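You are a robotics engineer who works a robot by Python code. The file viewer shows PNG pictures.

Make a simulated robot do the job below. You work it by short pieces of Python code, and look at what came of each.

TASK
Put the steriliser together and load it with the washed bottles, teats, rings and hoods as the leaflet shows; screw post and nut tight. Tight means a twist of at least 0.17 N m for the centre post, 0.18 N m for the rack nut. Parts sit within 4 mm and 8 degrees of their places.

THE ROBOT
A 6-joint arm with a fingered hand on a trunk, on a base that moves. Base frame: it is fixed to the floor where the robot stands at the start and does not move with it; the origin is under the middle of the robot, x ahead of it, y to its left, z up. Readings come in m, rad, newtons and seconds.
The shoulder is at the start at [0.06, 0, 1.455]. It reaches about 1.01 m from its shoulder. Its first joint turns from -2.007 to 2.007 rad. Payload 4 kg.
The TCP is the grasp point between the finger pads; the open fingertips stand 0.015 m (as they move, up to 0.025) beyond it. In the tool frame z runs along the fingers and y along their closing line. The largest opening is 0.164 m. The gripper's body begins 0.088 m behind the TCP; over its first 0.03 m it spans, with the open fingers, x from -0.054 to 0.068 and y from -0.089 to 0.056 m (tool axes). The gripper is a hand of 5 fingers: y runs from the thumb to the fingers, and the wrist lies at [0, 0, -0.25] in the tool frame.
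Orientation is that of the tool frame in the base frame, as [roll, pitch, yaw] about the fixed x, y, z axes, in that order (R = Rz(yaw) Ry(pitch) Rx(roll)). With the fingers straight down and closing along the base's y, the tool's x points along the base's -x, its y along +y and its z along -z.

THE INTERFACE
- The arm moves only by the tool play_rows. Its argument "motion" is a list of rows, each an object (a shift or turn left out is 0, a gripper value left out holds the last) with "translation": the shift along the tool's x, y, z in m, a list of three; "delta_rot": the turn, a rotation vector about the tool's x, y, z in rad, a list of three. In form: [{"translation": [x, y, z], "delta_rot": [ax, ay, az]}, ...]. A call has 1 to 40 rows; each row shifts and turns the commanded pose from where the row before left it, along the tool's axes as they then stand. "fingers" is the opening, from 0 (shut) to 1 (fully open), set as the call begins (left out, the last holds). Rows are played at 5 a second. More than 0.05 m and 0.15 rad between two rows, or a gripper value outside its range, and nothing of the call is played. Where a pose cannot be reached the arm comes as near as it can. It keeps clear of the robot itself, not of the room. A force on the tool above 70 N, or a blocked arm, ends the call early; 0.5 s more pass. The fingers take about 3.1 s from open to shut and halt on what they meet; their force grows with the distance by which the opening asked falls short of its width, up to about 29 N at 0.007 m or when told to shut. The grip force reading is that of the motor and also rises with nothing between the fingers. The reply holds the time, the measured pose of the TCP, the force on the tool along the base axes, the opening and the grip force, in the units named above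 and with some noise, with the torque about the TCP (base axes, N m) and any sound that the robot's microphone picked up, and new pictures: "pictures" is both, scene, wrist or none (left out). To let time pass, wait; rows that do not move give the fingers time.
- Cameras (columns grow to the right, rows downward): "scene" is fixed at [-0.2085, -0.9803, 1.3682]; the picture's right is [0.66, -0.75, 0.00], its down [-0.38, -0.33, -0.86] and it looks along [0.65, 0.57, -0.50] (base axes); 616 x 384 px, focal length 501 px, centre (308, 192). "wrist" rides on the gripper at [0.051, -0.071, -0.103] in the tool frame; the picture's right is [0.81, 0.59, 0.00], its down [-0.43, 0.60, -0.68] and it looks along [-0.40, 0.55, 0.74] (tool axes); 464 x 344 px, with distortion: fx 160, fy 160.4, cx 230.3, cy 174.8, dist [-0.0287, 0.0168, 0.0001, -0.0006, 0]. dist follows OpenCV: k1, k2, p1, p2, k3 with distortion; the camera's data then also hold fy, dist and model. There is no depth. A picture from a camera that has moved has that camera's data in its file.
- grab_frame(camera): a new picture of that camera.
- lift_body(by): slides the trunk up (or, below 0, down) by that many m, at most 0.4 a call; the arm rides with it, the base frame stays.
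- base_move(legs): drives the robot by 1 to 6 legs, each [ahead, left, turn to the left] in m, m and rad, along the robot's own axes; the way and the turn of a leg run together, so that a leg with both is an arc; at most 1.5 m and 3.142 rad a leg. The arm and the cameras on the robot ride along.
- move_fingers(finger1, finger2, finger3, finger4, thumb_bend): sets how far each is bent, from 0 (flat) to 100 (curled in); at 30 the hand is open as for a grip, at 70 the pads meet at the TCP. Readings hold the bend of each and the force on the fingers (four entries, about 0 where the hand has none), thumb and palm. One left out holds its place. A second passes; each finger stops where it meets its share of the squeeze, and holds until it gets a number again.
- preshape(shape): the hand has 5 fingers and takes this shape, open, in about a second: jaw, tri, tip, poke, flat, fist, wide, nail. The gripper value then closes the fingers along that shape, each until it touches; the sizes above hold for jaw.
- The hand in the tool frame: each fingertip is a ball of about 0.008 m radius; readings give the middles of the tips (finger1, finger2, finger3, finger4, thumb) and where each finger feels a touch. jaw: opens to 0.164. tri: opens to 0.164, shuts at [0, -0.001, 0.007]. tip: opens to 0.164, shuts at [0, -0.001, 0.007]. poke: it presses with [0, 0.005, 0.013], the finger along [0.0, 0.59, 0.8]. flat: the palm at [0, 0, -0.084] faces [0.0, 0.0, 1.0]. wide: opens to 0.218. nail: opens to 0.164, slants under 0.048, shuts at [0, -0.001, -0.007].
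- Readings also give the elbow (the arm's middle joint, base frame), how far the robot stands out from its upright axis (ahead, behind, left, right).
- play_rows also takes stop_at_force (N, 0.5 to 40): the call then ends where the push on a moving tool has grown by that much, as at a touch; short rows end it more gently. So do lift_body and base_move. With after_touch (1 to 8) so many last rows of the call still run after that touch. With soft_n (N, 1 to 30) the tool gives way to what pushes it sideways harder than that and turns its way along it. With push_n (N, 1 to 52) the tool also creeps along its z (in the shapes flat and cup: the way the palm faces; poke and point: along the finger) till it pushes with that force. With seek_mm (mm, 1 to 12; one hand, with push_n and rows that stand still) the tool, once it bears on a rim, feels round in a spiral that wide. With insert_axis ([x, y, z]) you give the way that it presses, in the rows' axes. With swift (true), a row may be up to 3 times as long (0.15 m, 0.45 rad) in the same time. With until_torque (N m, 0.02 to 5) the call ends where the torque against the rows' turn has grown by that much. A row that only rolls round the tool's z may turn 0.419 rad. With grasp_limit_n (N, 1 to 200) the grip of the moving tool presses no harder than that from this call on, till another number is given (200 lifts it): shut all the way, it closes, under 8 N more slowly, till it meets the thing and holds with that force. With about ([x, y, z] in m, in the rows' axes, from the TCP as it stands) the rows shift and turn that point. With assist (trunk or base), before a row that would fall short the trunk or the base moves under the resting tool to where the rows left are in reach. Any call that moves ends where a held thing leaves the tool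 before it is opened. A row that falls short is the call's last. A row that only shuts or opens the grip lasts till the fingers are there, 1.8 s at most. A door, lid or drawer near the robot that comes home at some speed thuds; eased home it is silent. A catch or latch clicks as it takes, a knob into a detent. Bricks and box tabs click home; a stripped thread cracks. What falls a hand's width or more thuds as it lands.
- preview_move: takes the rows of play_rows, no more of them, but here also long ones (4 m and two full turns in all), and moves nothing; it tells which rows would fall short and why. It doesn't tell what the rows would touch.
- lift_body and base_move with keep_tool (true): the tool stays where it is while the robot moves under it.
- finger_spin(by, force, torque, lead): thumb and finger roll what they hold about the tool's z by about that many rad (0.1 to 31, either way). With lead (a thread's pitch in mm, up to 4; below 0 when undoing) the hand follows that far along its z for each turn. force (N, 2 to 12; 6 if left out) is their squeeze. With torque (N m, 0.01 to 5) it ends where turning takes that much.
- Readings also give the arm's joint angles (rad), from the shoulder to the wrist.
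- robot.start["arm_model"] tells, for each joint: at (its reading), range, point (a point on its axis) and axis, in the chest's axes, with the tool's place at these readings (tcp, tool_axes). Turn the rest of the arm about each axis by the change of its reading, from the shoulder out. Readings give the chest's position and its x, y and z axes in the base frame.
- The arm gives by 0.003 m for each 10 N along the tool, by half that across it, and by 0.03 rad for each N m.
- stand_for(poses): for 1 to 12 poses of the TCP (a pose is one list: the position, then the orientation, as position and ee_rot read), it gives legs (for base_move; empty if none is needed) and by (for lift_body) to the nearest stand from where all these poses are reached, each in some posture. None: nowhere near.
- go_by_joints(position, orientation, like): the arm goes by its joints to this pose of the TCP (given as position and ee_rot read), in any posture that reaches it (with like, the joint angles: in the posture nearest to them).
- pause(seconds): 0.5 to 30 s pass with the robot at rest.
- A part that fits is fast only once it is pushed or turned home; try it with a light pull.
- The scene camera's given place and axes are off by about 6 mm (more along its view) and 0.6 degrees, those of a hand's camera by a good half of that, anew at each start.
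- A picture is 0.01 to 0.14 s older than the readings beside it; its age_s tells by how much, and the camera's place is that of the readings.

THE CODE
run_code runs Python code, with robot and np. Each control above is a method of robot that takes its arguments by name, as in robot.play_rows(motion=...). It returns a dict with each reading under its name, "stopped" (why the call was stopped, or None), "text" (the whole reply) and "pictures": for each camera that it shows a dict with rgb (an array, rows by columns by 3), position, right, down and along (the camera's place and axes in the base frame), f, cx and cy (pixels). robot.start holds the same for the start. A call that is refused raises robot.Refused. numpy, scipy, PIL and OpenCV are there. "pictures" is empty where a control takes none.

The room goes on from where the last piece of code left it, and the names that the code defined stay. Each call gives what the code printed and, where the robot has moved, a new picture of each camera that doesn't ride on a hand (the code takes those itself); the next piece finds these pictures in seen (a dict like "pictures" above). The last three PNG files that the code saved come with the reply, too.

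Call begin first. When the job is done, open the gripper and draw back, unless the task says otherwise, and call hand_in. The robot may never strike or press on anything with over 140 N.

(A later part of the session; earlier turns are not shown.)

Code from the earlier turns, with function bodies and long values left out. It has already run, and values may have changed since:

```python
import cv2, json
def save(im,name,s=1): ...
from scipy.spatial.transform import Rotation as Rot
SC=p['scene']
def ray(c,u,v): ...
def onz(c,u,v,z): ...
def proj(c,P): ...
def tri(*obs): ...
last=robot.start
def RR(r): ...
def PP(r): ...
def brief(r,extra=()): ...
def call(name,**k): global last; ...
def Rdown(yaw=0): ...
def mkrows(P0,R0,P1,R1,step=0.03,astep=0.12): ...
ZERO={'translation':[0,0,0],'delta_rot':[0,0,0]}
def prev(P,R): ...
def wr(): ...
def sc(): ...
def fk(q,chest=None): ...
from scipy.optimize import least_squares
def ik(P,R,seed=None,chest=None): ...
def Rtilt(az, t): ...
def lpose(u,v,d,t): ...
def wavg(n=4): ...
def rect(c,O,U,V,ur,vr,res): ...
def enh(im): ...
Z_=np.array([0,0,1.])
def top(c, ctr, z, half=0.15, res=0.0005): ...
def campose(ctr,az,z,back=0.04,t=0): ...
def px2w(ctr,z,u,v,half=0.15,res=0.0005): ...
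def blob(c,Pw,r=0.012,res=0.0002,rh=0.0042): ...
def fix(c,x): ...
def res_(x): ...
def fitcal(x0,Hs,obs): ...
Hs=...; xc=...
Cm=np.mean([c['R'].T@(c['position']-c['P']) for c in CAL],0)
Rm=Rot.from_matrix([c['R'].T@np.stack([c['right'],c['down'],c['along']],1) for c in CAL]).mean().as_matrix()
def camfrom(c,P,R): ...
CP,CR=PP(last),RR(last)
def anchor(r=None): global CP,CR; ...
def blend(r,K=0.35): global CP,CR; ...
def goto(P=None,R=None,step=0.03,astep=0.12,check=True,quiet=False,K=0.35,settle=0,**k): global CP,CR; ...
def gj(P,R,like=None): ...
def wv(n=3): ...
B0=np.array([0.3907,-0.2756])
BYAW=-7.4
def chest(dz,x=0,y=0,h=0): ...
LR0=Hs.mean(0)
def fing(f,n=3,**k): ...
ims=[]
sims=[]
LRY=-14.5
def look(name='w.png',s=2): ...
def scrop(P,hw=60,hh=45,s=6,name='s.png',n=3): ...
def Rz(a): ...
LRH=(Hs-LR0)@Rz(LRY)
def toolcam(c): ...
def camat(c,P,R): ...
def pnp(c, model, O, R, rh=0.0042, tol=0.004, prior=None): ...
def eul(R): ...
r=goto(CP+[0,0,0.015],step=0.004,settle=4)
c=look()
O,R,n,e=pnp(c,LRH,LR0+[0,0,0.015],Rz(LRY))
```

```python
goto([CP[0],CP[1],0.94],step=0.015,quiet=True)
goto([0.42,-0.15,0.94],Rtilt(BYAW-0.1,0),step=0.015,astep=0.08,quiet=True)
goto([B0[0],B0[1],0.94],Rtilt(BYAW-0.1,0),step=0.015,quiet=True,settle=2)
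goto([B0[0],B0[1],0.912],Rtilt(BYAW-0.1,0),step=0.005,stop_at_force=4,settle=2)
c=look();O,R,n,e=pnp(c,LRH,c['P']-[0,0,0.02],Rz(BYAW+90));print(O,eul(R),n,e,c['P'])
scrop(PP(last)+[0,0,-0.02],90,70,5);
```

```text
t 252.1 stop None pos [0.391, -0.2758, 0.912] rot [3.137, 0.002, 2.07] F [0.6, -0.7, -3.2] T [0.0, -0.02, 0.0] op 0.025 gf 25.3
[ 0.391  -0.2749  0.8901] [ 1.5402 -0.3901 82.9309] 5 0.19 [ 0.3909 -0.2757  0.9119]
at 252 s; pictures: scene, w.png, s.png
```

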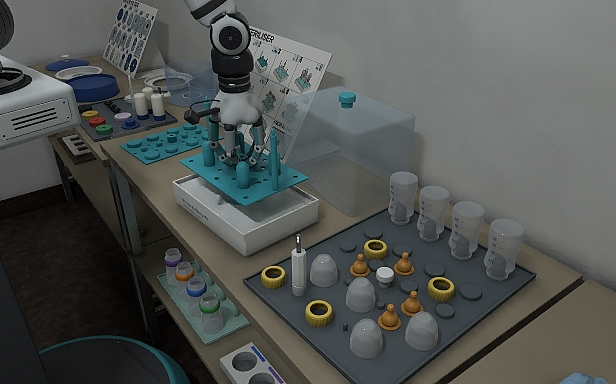

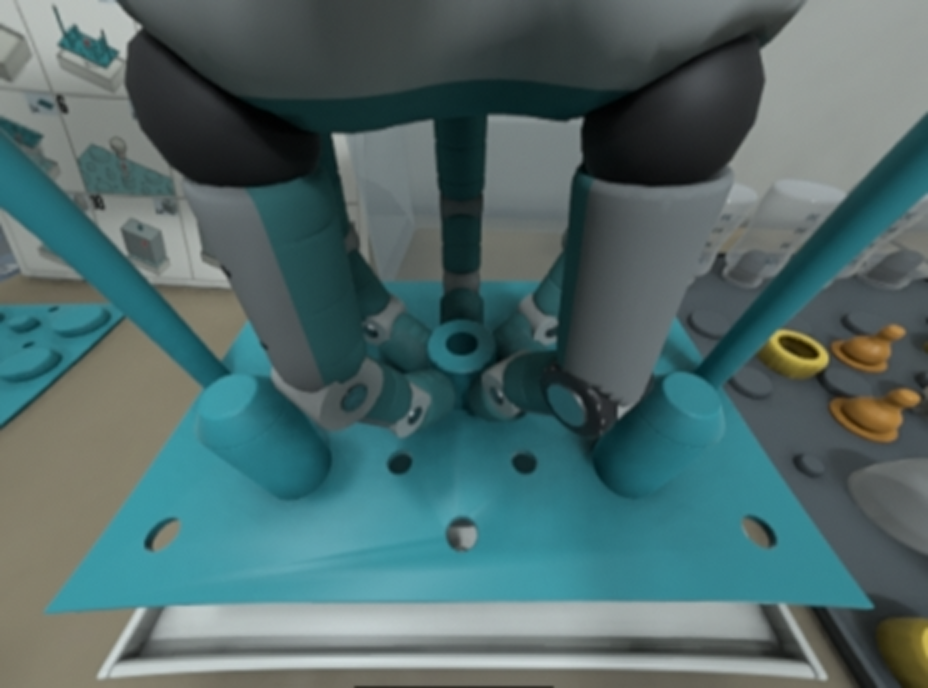

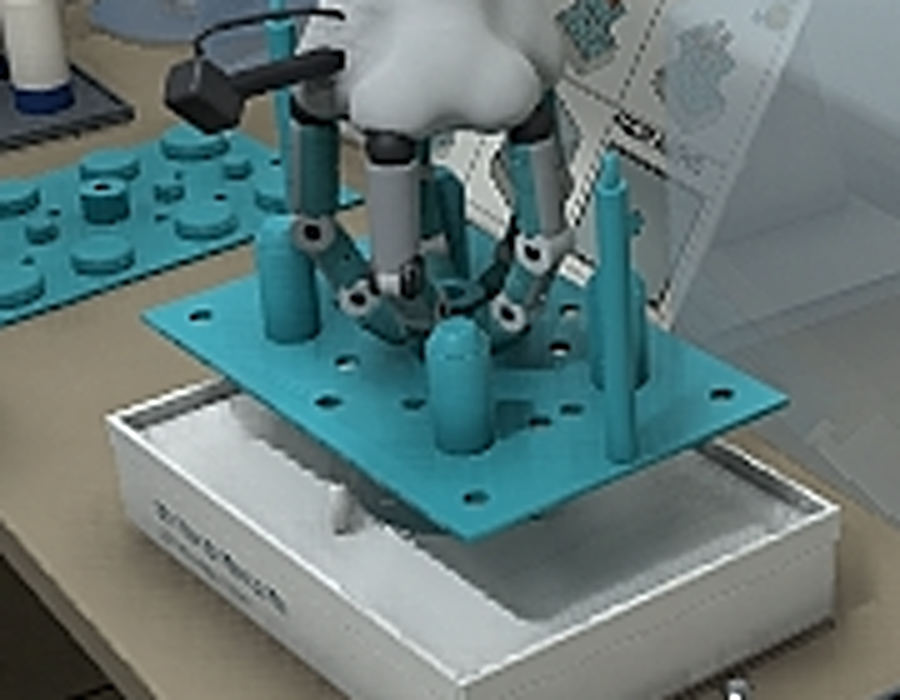

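```python
def mf(r): return r.get('mean force',r['wrist_force'])
for z in (0.895,0.878,0.868):
    r=goto([B0[0],B0[1],z],Rtilt(BYAW-0.1,0),step=0.002,stop_at_force=5,settle=3,check=False,K=0.1);print(mf(r))
    if r['stopped']: break
c=look();scrop(PP(last)+[0,0,-0.02],90,70,5);
```

```text
t 254.7 stop None pos [0.3903, -0.2738, 0.8949] rot [3.137, 0.002, 2.07] F [-0.3, 0.1, -2.1] T [0.0, 0.0, 0.02] op 0.0249 gf 25.0
[-0.14, -0.29, -2.39]
t 257.3 stop None pos [0.3912, -0.2768, 0.8778] rot [3.137, 0.002, 2.07] F [0.1, 1.3, -1.5] T [-0.02, -0.01, 0.05] op 0.0249 gf 24.3
[0.11, -0.16, -2.53]
t 259.1 stop None pos [0.3907, -0.2753, 0.8672] rot [3.137, 0.002, 2.07] F [0.3, 0.5, -2.5] T [-0.02, 0.0, -0.03] op 0.0249 gf 24.8
[0.09, -0.42, -2.49]
at 259 s; pictures: scene, w.png, s.png
```

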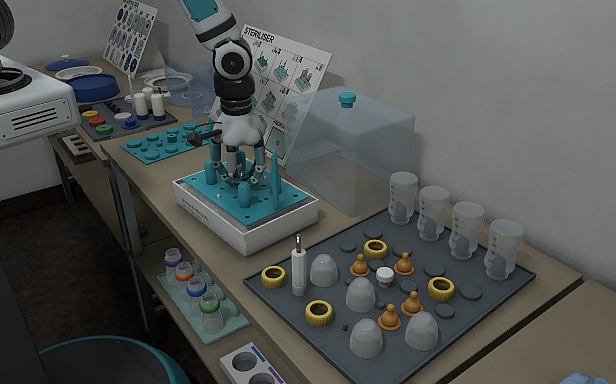

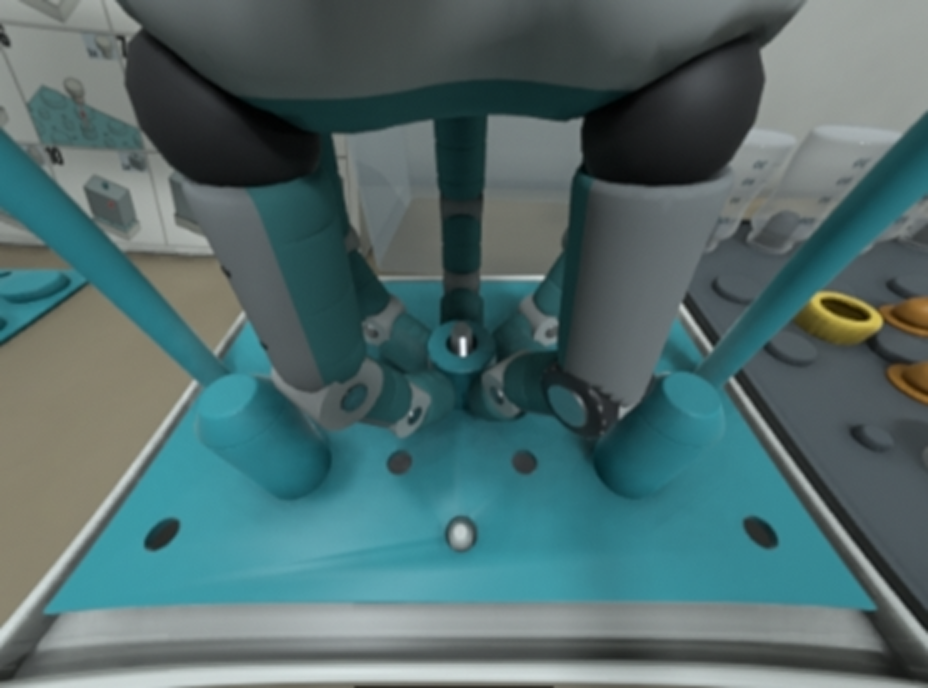

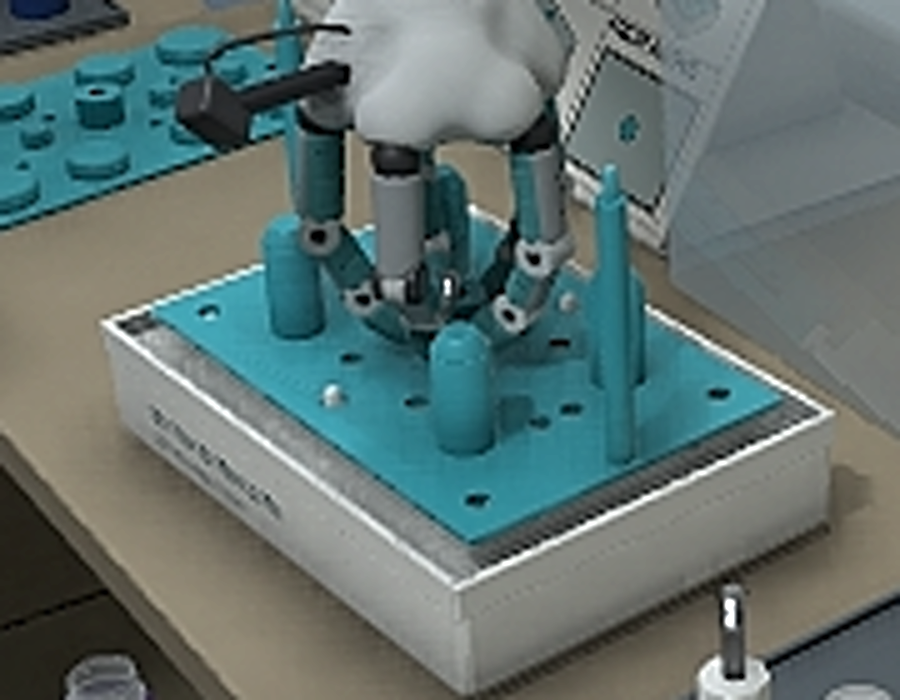

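```python
r=goto([B0[0],B0[1],0.854],step=0.001,stop_at_force=6,settle=3,check=False,K=0.1);print(r['text'])
r=call('pause',seconds=0.5);brief(r,['mean force'])
if abs(PP(r)[2]-0.861)<0.004:
    r=fing(0.25,6);brief(r)
    goto([B0[0],B0[1],0.90],step=0.005,stop_at_force=4)
    c=look();O,R,n,e=pnp(c,LRH,np.r_[B0,0.841],Rz(BYAW+90));print(O,eul(R),n,e,c['P'])
    goto([B0[0],B0[1],1.0],step=0.02)
scrop(np.r_[B0,0.87],90,70,5);
```

```text
t 261.4 stop stopped in row 9: the force on the tool changed by as much as was asked; the commanded pose now lies on the row's line, as far along as the tool got pos [0.3912, -0.2751, 0.8636] rot [3.137, 0.002, 2.07] F [1.0, 0.1, -0.2] T [-0.02, -0.07, 0.0] op 0.0253 gf 25.1
time: 261.4
position: [0.3912, -0.2751, 0.8636]
ee_rot: [3.137, 0.002, 2.07]
wrist_force: [1.0, 0.1, -0.2]
wrist_torque: [-0.02, -0.07, 0.0]
opening: 0.0253
finger_force: 25.1
shape: jaw
bend: [65.0, 66.0, 65.0, 65.0, 63.0]
finger forces: [22.6, 25.5, 21.4, 25.6, 23.9, 0.1]
fingertips: [[0.0182, -0.0071, 0.0066], [0.0106, 0.0138, 0.0057], [-0.0116, 0.015, 0.0058], [-0.0171, -0.0066, 0.0064], [0.0008, -0.0191, 0.0053]]
touch: [[0.0133, -0.005, 0.0052], [0.008, 0.0114, 0.0054], [-0.0088, 0.0111, 0.006], [-0.0131, -0.0038, 0.0057], [0.0009, -0.0143, 0.0049]]
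joint angles: [0.698, 0.586, 0.0, 2.133, 0.012, 0.417, -1.208]
elbow: [0.2361, -0.1469, 1.4664]
joints allow a turn about the tool's z of: [4.189, -1.745]
trunk travel left (down, up): [-0.723, 0.267]
robot x, y, heading: [-0.0004, -0.0017, 0.0]
stands out: [0.454, 0.308, 0.308, 0.338]
chest position: [0.001, -0.0004, 1.1951]
chest axes: [[1.0, 0.0001, -0.0011], [-0.0001, 1.0, 0.0004], [0.0011, -0.0004, 1.0]]
stopped in row 9: the force on the tool changed by as much as was asked; the commanded pose now lies on the row's line, as far along as the tool got
t 261.9 stop None pos [0.391, -0.2751, 0.8636] rot [3.137, 0.002, 2.07] F [0.4, 0.3, -0.8] T [0.0, -0.01, -0.03] op 0.0253 gf 24.1 mean force:[0.6, 0.19, -1.59]
t 264.0 stop None pos [0.3909, -0.2751, 0.864] rot [3.137, 0.002, 2.07] F [0.8, -0.4, 1.8] T [0.02, 0.02, -0.03] op 0.042 gf 0.1
t 266.1 stop None pos [0.3892, -0.2759, 0.8999] rot [3.137, 0.002, 2.07] F [0.1, -0.7, 1.1] T [0.03, -0.01, 0.0] op 0.042 gf 0.0
[ 0.3908 -0.2747  0.8425] [ 0.987  -0.2714 82.8908] 5 0.15 [ 0.3899 -0.2764  0.9   ]
t 267.8 stop None pos [0.3915, -0.2757, 1.0001] rot [3.137, 0.002, 2.07] F [0.9, 0.3, 0.1] T [0.0, 0.0, 0.03] op 0.042 gf 0.1
at 268 s; pictures: scene, w.png, s.png
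```

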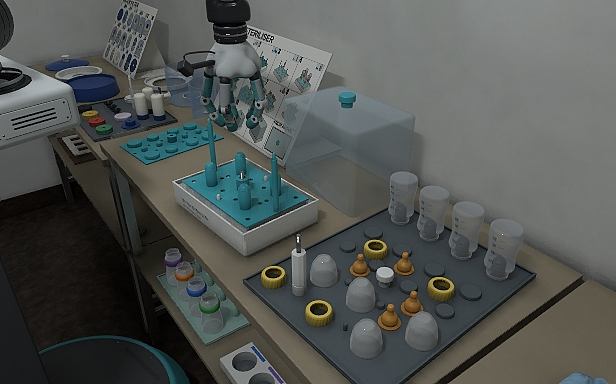

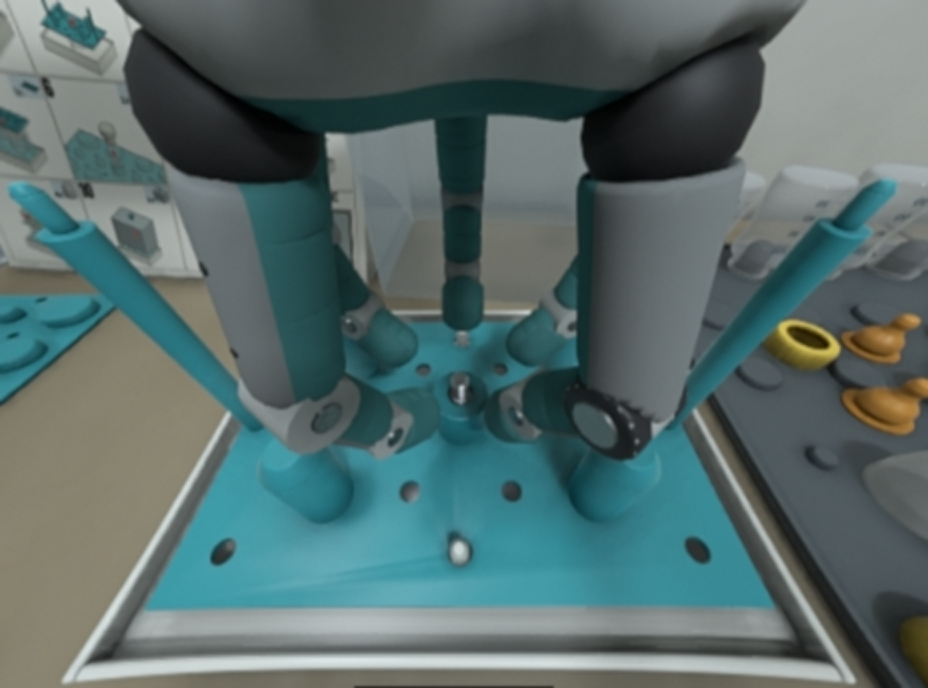

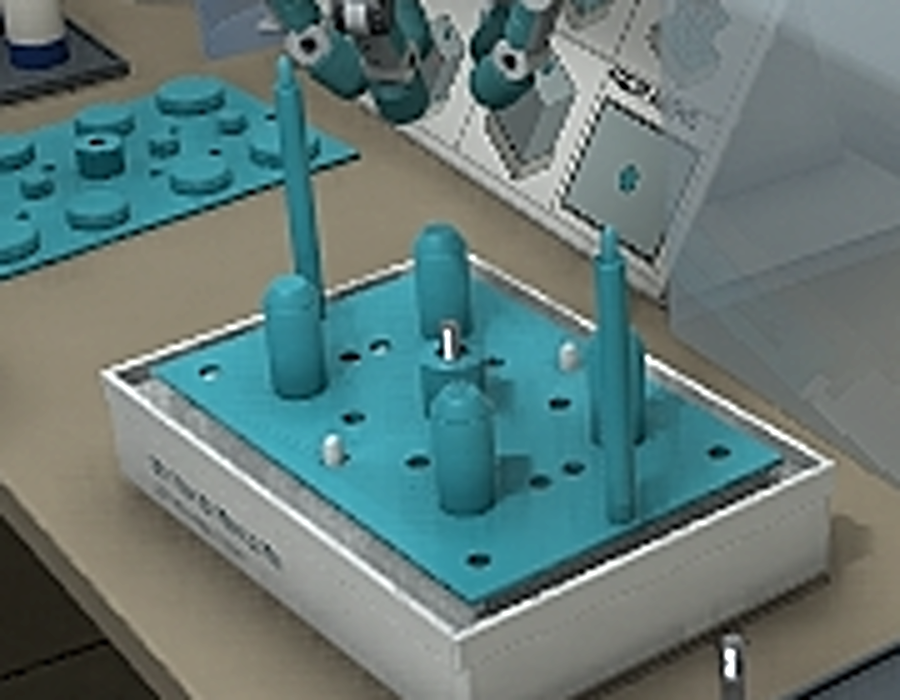

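```python
call('preshape',shape='fist')
goto([0.36,-0.42,1.02],Rtilt(-40,0),quiet=True)
PO=np.array([0.27,-0.543])
PV=[]
for az,back in ((-40,0.06),(-130,0.06),(-220,0.06),(30,0.06)):
    P,R=campose(PO,az,1.06,back);print(P,ik(P,R))
    if az==30: goto(P,Rtilt(-95,0),quiet=True)
    goto(P,R,quiet=True,settle=2);PV.append(wv())
def vert(c,ctr,zr,hw=0.04,res=0.0003):
    d=np.r_[np.array(ctr[:2])-c['position'][:2],0];d/=np.linalg.norm(d);U=np.cross(d,Z_)
    return rect(c,np.r_[ctr[:2],0],U,Z_,(-hw,hw),zr,res)
ims=[top(c,PO,0.87,0.05,0.00025) for c in PV]
save(np.hstack(ims),'r.png')
scrop(np.r_[PO,0.84],50,50,9);
```

```text
[ 0.2913 -0.5603  0.957 ] (array([ 1.1818,  0.7399,  0.    ,  1.5068,  0.0018,  0.8951, -1.113 ]), 0.0)
[ 0.2527 -0.5643  0.957 ] (array([1.2428, 0.712 , 0.    , 1.5531, 0.0011, 0.876 , 0.3972]), 0.0)
[ 0.2487 -0.5257  0.957 ] (array([1.2271, 0.6254, 0.    , 1.7056, 0.001 , 0.8101, 1.9837]), 0.0)
[ 0.2935 -0.5289  0.957 ] (array([1.303 , 0.5631, 0.    , 2.0132, 0.7966, 0.368 , 3.002 ]), 0.1327)
at 290 s; pictures: scene, r.png, s.png
```

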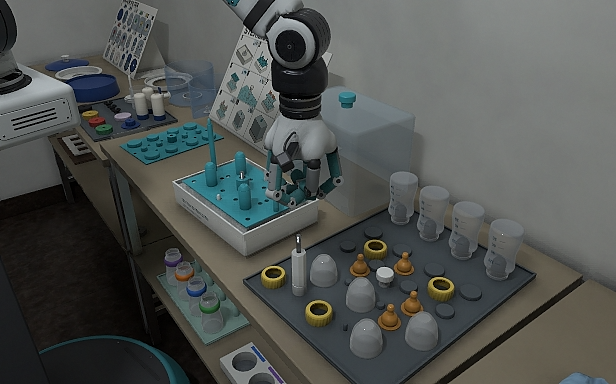

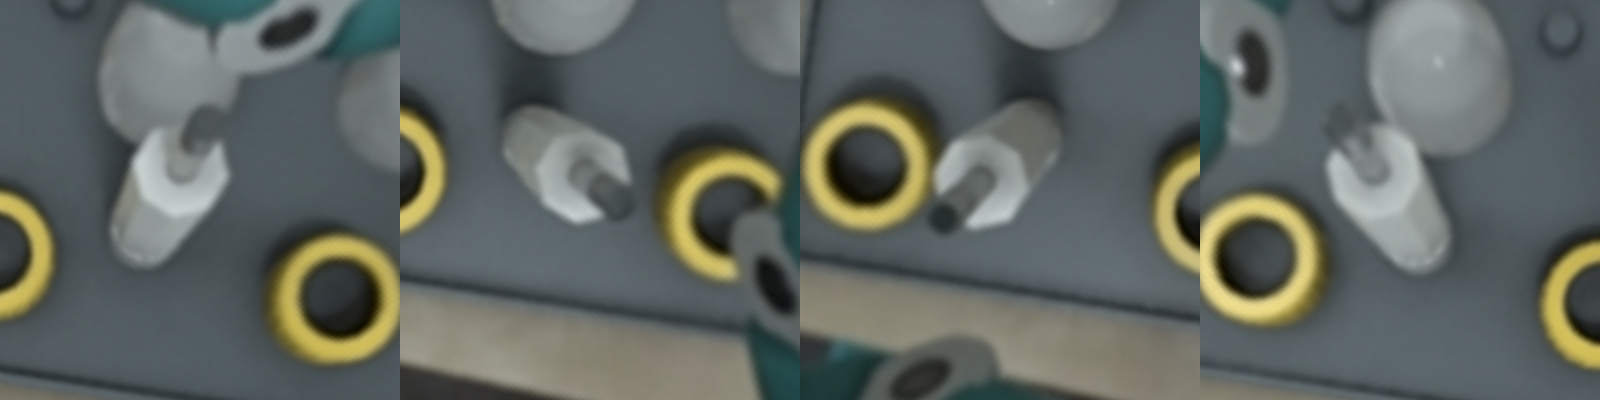

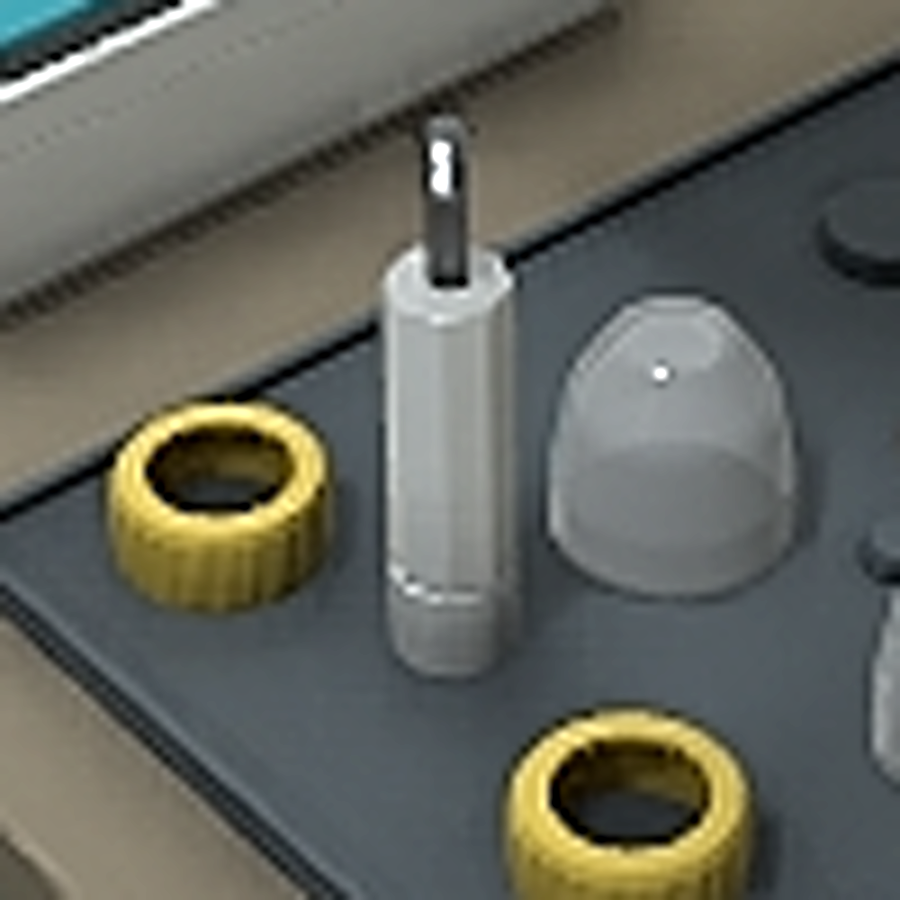

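```python
PO=np.array([0.2766,-0.5380])
goto([PO[0],PO[1],0.98],Rtilt(26,0),quiet=True)
call('preshape',shape='jaw');fing(0.25,6)
goto([PO[0],PO[1],0.90],Rtilt(26,0),step=0.015,stop_at_force=4)
goto([PO[0],PO[1],0.844],Rtilt(26,0),step=0.005,stop_at_force=3,settle=2)
print(last['finger forces'])
c0=look();scrop(np.r_[PO,0.86],60,60,7);
```

```text
t 298.6 stop None pos [0.2761, -0.5374, 0.901] rot [3.139, -0.003, 2.657] F [-1.1, -0.4, -0.2] T [-0.03, 0.0, -0.03] op 0.0408 gf 0.1
t 301.6 stop None pos [0.2766, -0.5393, 0.8432] rot [-3.14, 0.004, 2.648] F [0.5, -0.1, 0.1] T [0.0, 0.0, -0.01] op 0.0408 gf 0.0
[0.1, 0.1, 0.0, 0.0, 0.1, 0.1]
at 302 s; pictures: scene, w.png, s.png
```

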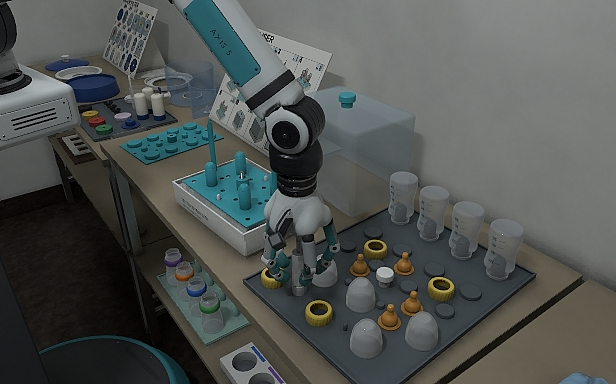

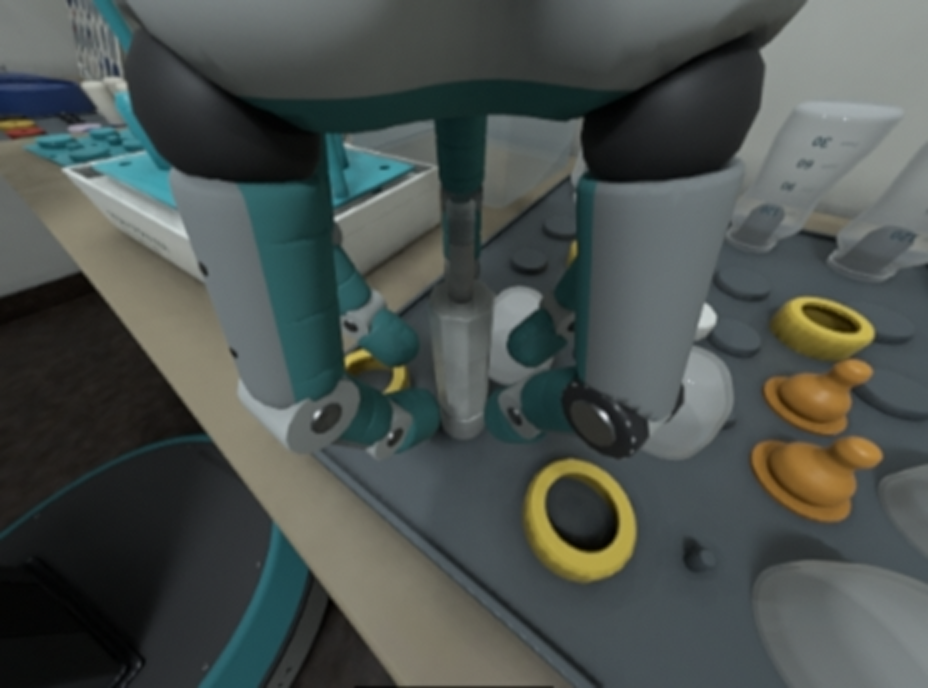

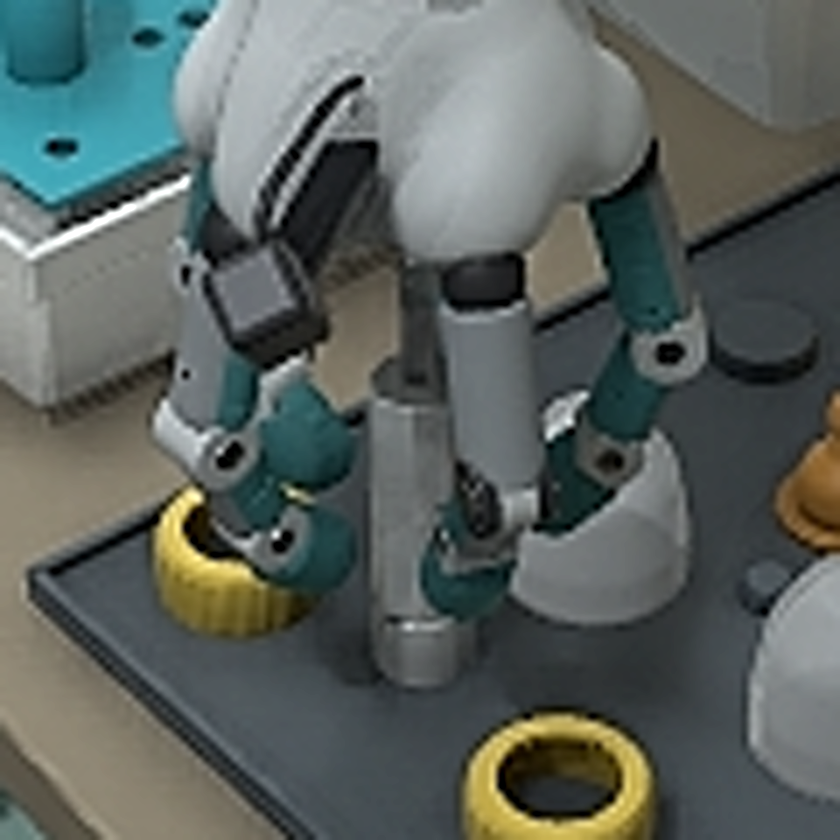

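```python
r=fing(0,10,grasp_limit_n=18);brief(r,['finger forces','fingertips'])
r=goto(CP+[0,0,0.025],step=0.003,settle=3,stop_at_force=6);print(mf(r))
c1=wv()
def crop(c,hw=45,v0=85,v1=250,s=5):
    im=c['rgb'][::-1,::-1][v0:v1,231-hw:231+hw];return cv2.resize(im,None,fx=s,fy=s,interpolation=cv2.INTER_CUBIC)
save(np.hstack([crop(c0),crop(c1)]),'w.png');scrop(np.r_[PO,0.86],60,60,7);
```

```text
t 304.8 stop None pos [0.276, -0.5391, 0.8444] rot [-3.14, 0.004, 2.648] F [-0.8, 0.3, 0.6] T [0.0, -0.02, 0.0] op 0.0188 gf 18.2 finger forces:[15.3, 16.2, 16.7, 16.0, 16.7, 0.0] fingertips:[[0.0164, -0.0048, 0.0063], [0.0104, 0.013, 0.0061], [-0.0097, 0.0137, 0.0065], [-0.0158, -0.005, 0.0058], [0.0001, -0.0167, 0.0056]]
t 307.4 stop None pos [0.2763, -0.5388, 0.8695] rot [-3.14, 0.004, 2.648] F [-0.4, 0.7, -1.3] T [0.01, -0.03, 0.02] op 0.0187 gf 18.6
[-0.12, 0.0, -0.61]
at 307 s; pictures: scene, w.png, s.png
```

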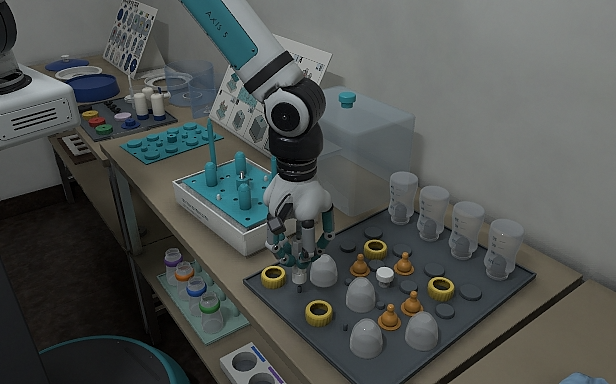

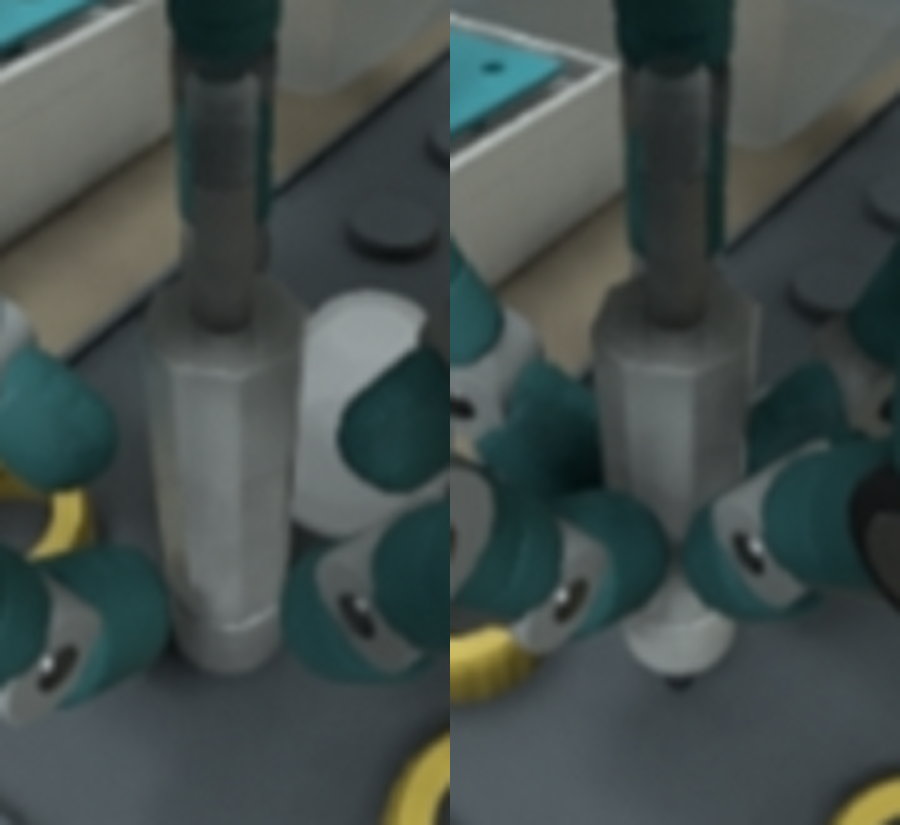

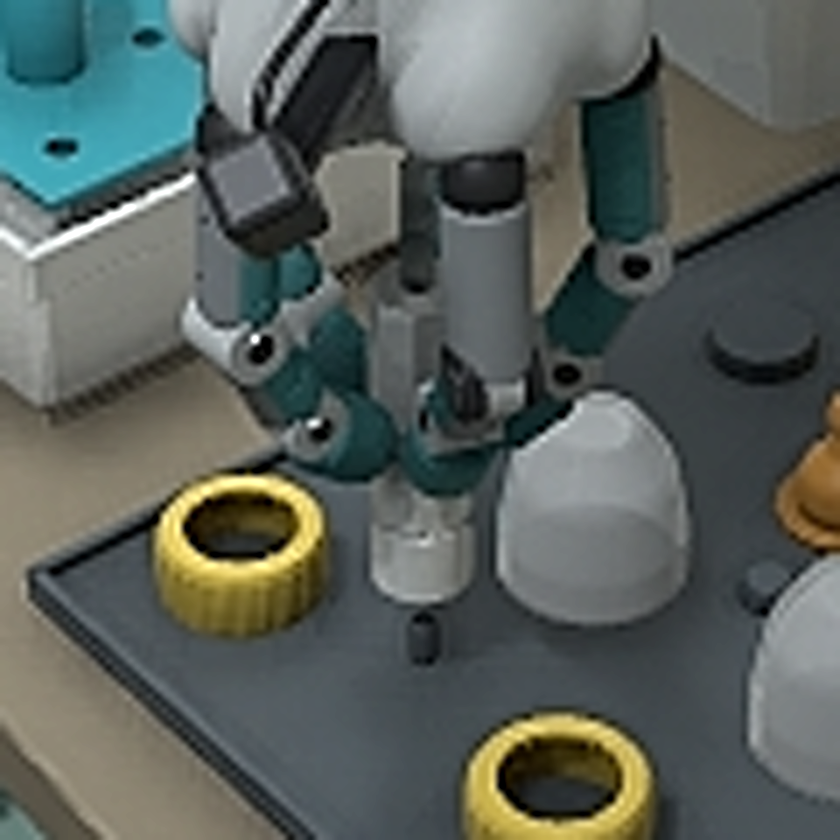

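```python
goto([PO[0],PO[1],1.05],step=0.02,quiet=True)
goto([B0[0],B0[1],1.05],Rtilt(82.6,0),step=0.02,quiet=True)
goto([B0[0],B0[1],0.96],Rtilt(82.6,0),step=0.01,quiet=True,stop_at_force=4,settle=2)
goto([B0[0],B0[1],0.945],Rtilt(82.6,0),step=0.003,stop_at_force=3,settle=2);print(last['joint angles'])
c2=wv()
def mark(c,pts,im=None,col=(255,0,0),hw=45,v0=85,v1=250,s=5):
    im=crop(c,hw,v0,v1,s) if im is None else im
    for P in pts:
        u,v=proj(c,np.array(P));u=(463-u-(231-hw)+0.5)*s;v=(343-v-v0+0.5)*s
        cv2.circle(im,(int(round(u-0.5)),int(round(v-0.5))),1,col,-1)
    return im
def circ(P,r,n=36): return [np.array(P)+r*np.array([np.cos(a),np.sin(a),0]) for a in np.linspace(0,2*np.pi,n,endpoint=False)]
save(np.hstack([crop(c2),mark(c2,circ(np.r_[B0,0.868],0.014)+circ(np.r_[B0,c2['P'][2]-0.056],0.011)+circ(np.r_[B0,c2['P'][2]+0.029],0.011))]),'w.png');scrop(np.r_[B0,0.89],40,40,10);
```

```text
t 319.1 stop None pos [0.3911, -0.2757, 0.9441] rot [3.141, -0.001, -2.641] F [-0.8, -0.1, -0.8] T [-0.02, 0.0, 0.0] op 0.0188 gf 18.3
[0.695, 0.386, 0.0, 2.154, -0.002, 0.604, -2.765]
at 319 s; pictures: scene, w.png, s.png
```

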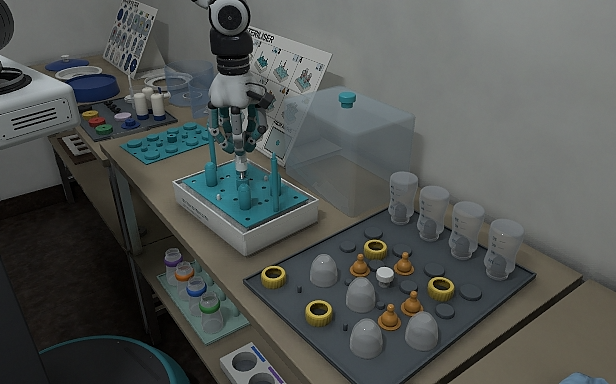

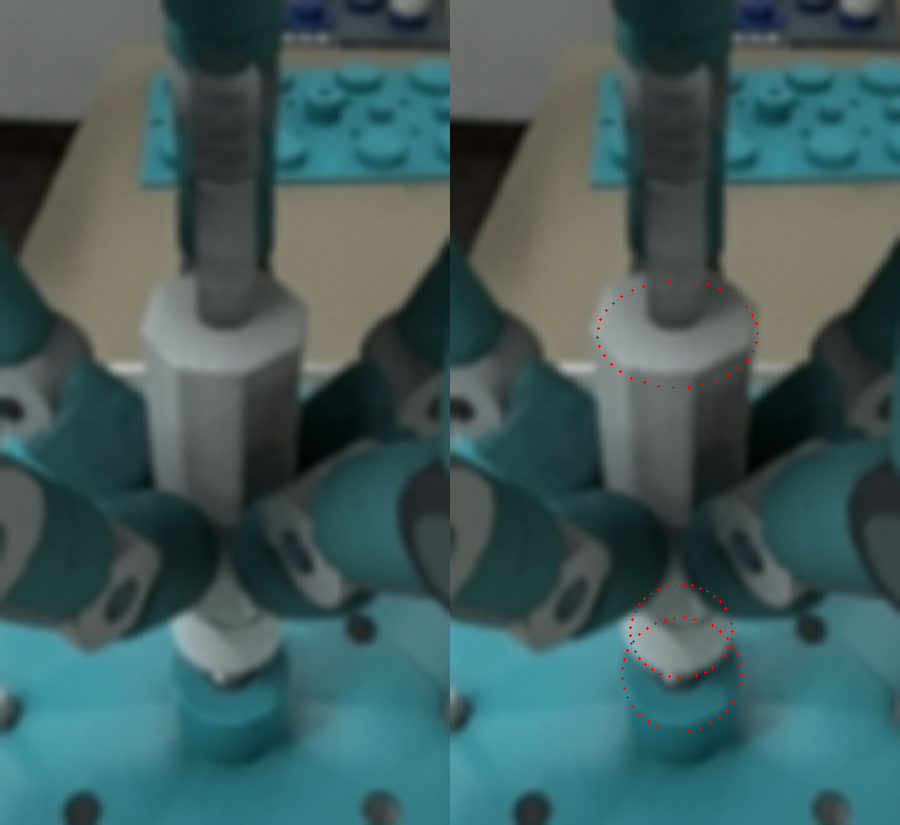

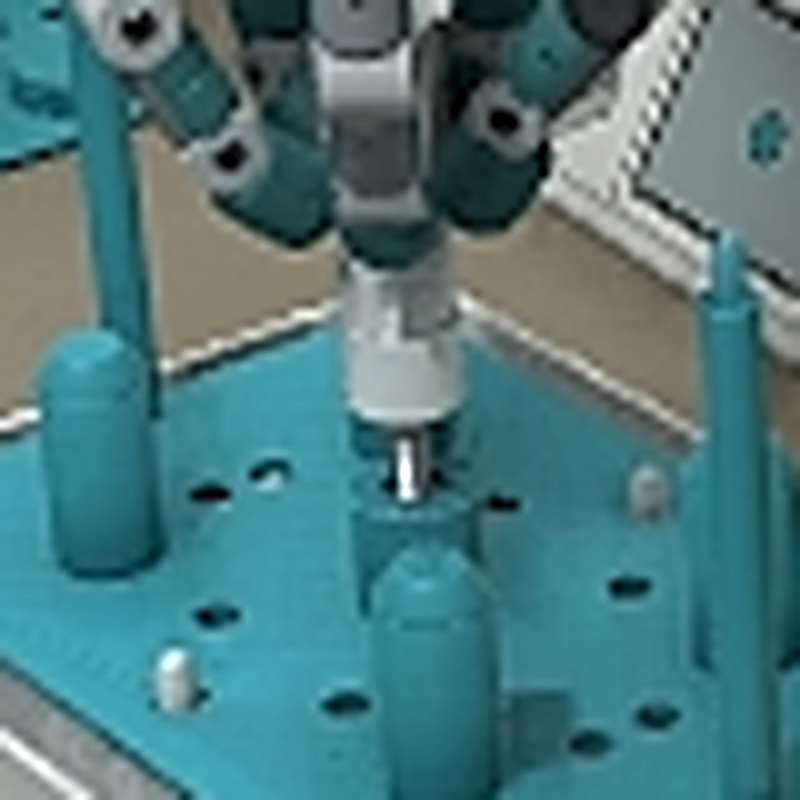

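```python
PX=B0+[0.0007,-0.0004]
goto([PX[0],PX[1],0.942],Rtilt(82.6,0),quiet=True,K=0.1)
r=goto([PX[0],PX[1],0.924],Rtilt(82.6,0),step=0.001,stop_at_force=3,check=False,K=0.1);print(r['text'])
r=call('pause',seconds=0.6);brief(r,['mean force'])
c3=wv();save(np.hstack([crop(c2),crop(c3)]),'w.png');scrop(np.r_[B0,0.89],40,40,10);
```

```text
t 323.3 stop stopped in row 16: the force on the tool changed by as much as was asked; the commanded pose now lies on the row's line, as far along as the tool got pos [0.3903, -0.2769, 0.9286] rot [3.141, -0.001, -2.641] F [-1.3, -0.7, -0.1] T [-0.01, 0.04, -0.01] op 0.0188 gf 17.6
time: 323.3
position: [0.3903, -0.2769, 0.9286]
ee_rot: [3.141, -0.001, -2.641]
wrist_force: [-1.3, -0.7, -0.1]
wrist_torque: [-0.01, 0.04, -0.01]
opening: 0.0188
finger_force: 17.6
shape: jaw
bend: [66.0, 66.0, 66.0, 66.0, 65.0]
finger forces: [14.9, 16.6, 17.0, 15.8, 19.0, 0.0]
fingertips: [[0.0166, -0.0043, 0.0061], [0.0103, 0.0141, 0.0063], [-0.0085, 0.0136, 0.0066], [-0.0156, -0.0052, 0.007], [0.0001, -0.016, 0.0053]]
touch: [[0.0106, -0.0039, 0.0063], [0.0069, 0.0109, 0.006], [-0.0066, 0.0096, 0.0065], [-0.0118, -0.004, 0.0065], [0.0, -0.0128, 0.0061]]
joint angles: [0.696, 0.424, 0.0, 2.154, -0.002, 0.565, -2.765]
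elbow: [0.1986, -0.1161, 1.5009]
joints allow a turn about the tool's z of: [5.76, -0.175]
trunk travel left (down, up): [-0.722, 0.268]
robot x, y, heading: [-0.0004, -0.0017, 0.0]
stands out: [0.453, 0.308, 0.308, 0.392]
chest position: [0.0007, 0.0002, 1.1949]
chest axes: [[1.0, -0.0001, -0.0008], [0.0001, 1.0, 0.0004], [0.0008, -0.0004, 1.0]]
stopped in row 16: the force on the tool changed by as much as was asked; the commanded pose now lies on the row's line, as far along as the tool got
t 323.9 stop None pos [0.3904, -0.277, 0.9286] rot [3.141, -0.001, -2.641] F [-2.2, -0.7, -0.8] T [0.02, -0.01, -0.03] op 0.0187 gf 18.2 mean force:[-1.9, -0.47, -1.25]
at 324 s; pictures: scene, w.png, s.png
```

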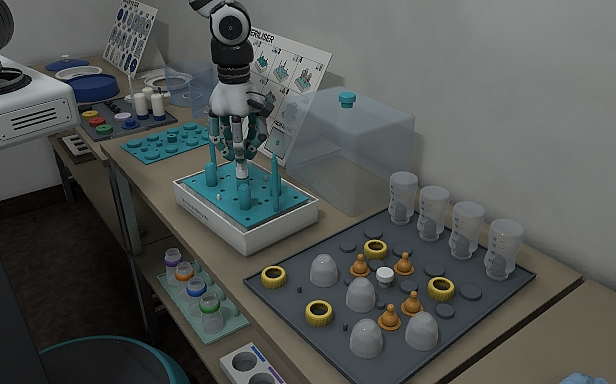

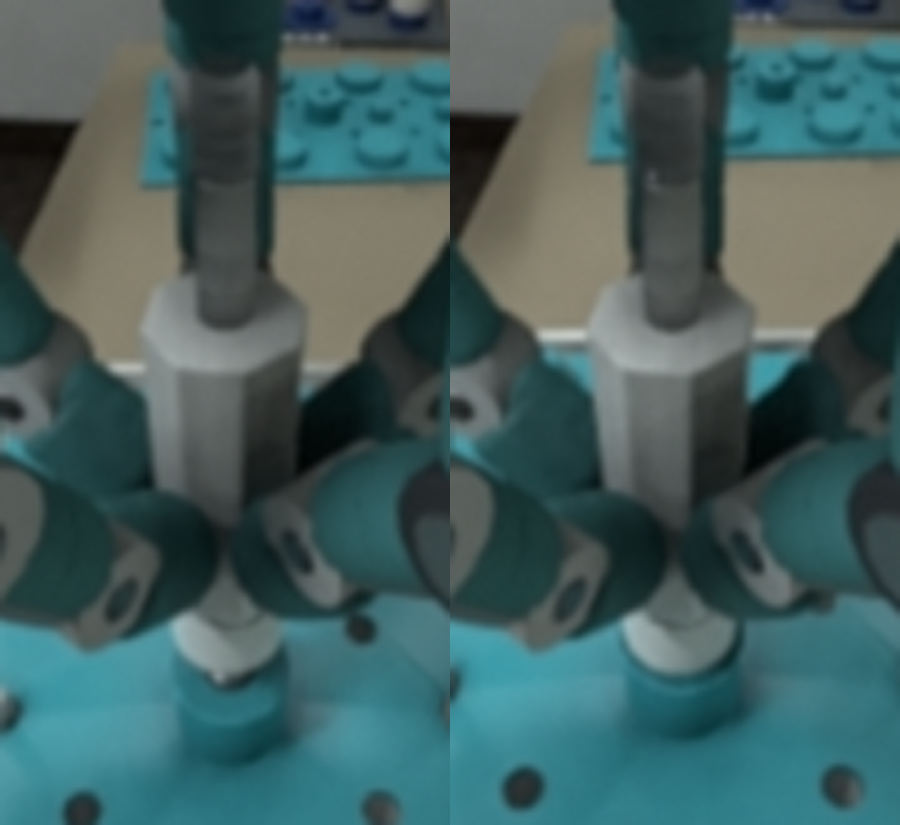

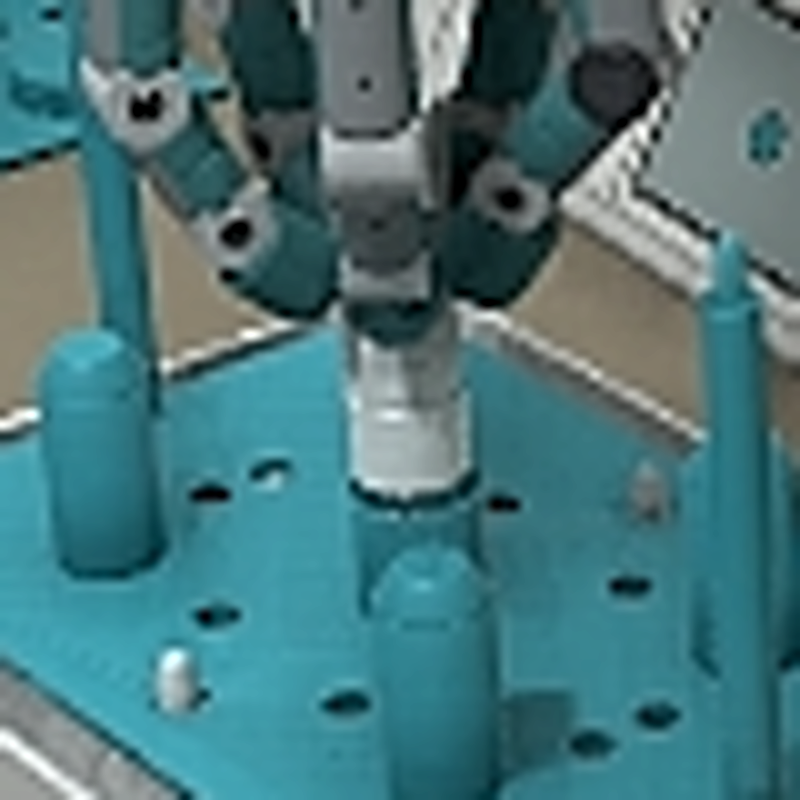

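```python
def turn(a,da=0.1,dz_per_rad=0.0,hold=0,**k):
    n=max(1,int(np.ceil(abs(a)/da)))
    rows=[{'translation':[0,0,dz_per_rad*a/n],'delta_rot':[0,0,a/n]}]*n+[ZERO]*hold
    r=call('play_rows',motion=rows,**k);anchor(r);brief(r,['joint angles']);
    ex=[l for l in r['text'].split('\n') if ':' not in l or l.split(':')[0] in('sound','sounds','heard')]
    if ex: print(ex)
    return r
call('play_rows',motion=[{'translation':(CR.T@np.array([-0.0005,0,0])).tolist()}]+[ZERO]*3);brief(last,['mean force'])
for i in range(3):
    r=turn(0.8,0.08,push_n=3,until_torque=0.12)
    if r['stopped']: break
print(r['text'])
c3=wv();save(np.hstack([crop(c2),crop(c3)]),'w.png');scrop(np.r_[B0,0.89],40,40,10);
```

```text
t 324.8 stop None pos [0.3903, -0.2772, 0.9286] rot [3.141, -0.001, -2.641] F [-0.5, 2.4, -0.9] T [0.06, 0.0, 0.0] op 0.0189 gf 17.9 mean force:[-0.52, 1.96, -1.15]
t 327.2 stop None pos [0.3901, -0.277, 0.9283] rot [-3.14, -0.002, 2.845] F [-1.5, 3.4, 2.2] T [0.07, -0.04, 0.06] op 0.0189 gf 17.6 joint angles:[0.696, 0.426, 0.0, 2.152, -0.003, 0.565, -1.967]
t 329.6 stop None pos [0.3899, -0.2751, 0.9279] rot [-3.138, -0.004, 2.043] F [-1.0, 3.1, 3.7] T [0.04, -0.02, 0.05] op 0.0189 gf 17.6 joint angles:[0.695, 0.428, 0.0, 2.15, -0.003, 0.567, -1.164]
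t 332.0 stop None pos [0.3903, -0.2747, 0.9278] rot [-3.139, 0.001, 1.248] F [-1.3, 4.3, 1.1] T [0.04, -0.05, 0.03] op 0.0191 gf 17.7 joint angles:[0.695, 0.426, 0.0, 2.152, 0.0, 0.564, -0.372]
time: 332.0
position: [0.3903, -0.2747, 0.9278]
ee_rot: [-3.139, 0.001, 1.248]
wrist_force: [-1.3, 4.3, 1.1]
wrist_torque: [0.04, -0.05, 0.03]
opening: 0.0191
finger_force: 17.7
shape: jaw
bend: [66.0, 66.0, 66.0, 66.0, 65.0]
finger forces: [15.5, 16.5, 16.7, 16.4, 19.6, 0.0]
fingertips: [[0.016, -0.0046, 0.0067], [0.0103, 0.0141, 0.0063], [-0.0106, 0.0135, 0.0061], [-0.0165, -0.0059, 0.0055], [0.0001, -0.016, 0.0053]]
touch: [[0.011, -0.0037, 0.0058], [0.0073, 0.0105, 0.0056], [-0.0071, 0.01, 0.0059], [-0.0124, -0.004, 0.0055], [0.0, -0.0121, 0.0056]]
joint angles: [0.695, 0.426, 0.0, 2.152, 0.0, 0.564, -0.372]
elbow: [0.1984, -0.1161, 1.5005]
joints allow a turn about the tool's z of: [3.316, -2.618]
trunk travel left (down, up): [-0.722, 0.268]
robot x, y, heading: [-0.0004, -0.0017, 0.0]
stands out: [0.453, 0.308, 0.308, 0.336]
chest position: [0.0007, 0.0009, 1.1949]
chest axes: [[1.0, 0.0, -0.0008], [0.0, 1.0, -0.0002], [0.0008, 0.0002, 1.0]]
at 332 s; pictures: scene, w.png, s.png
```

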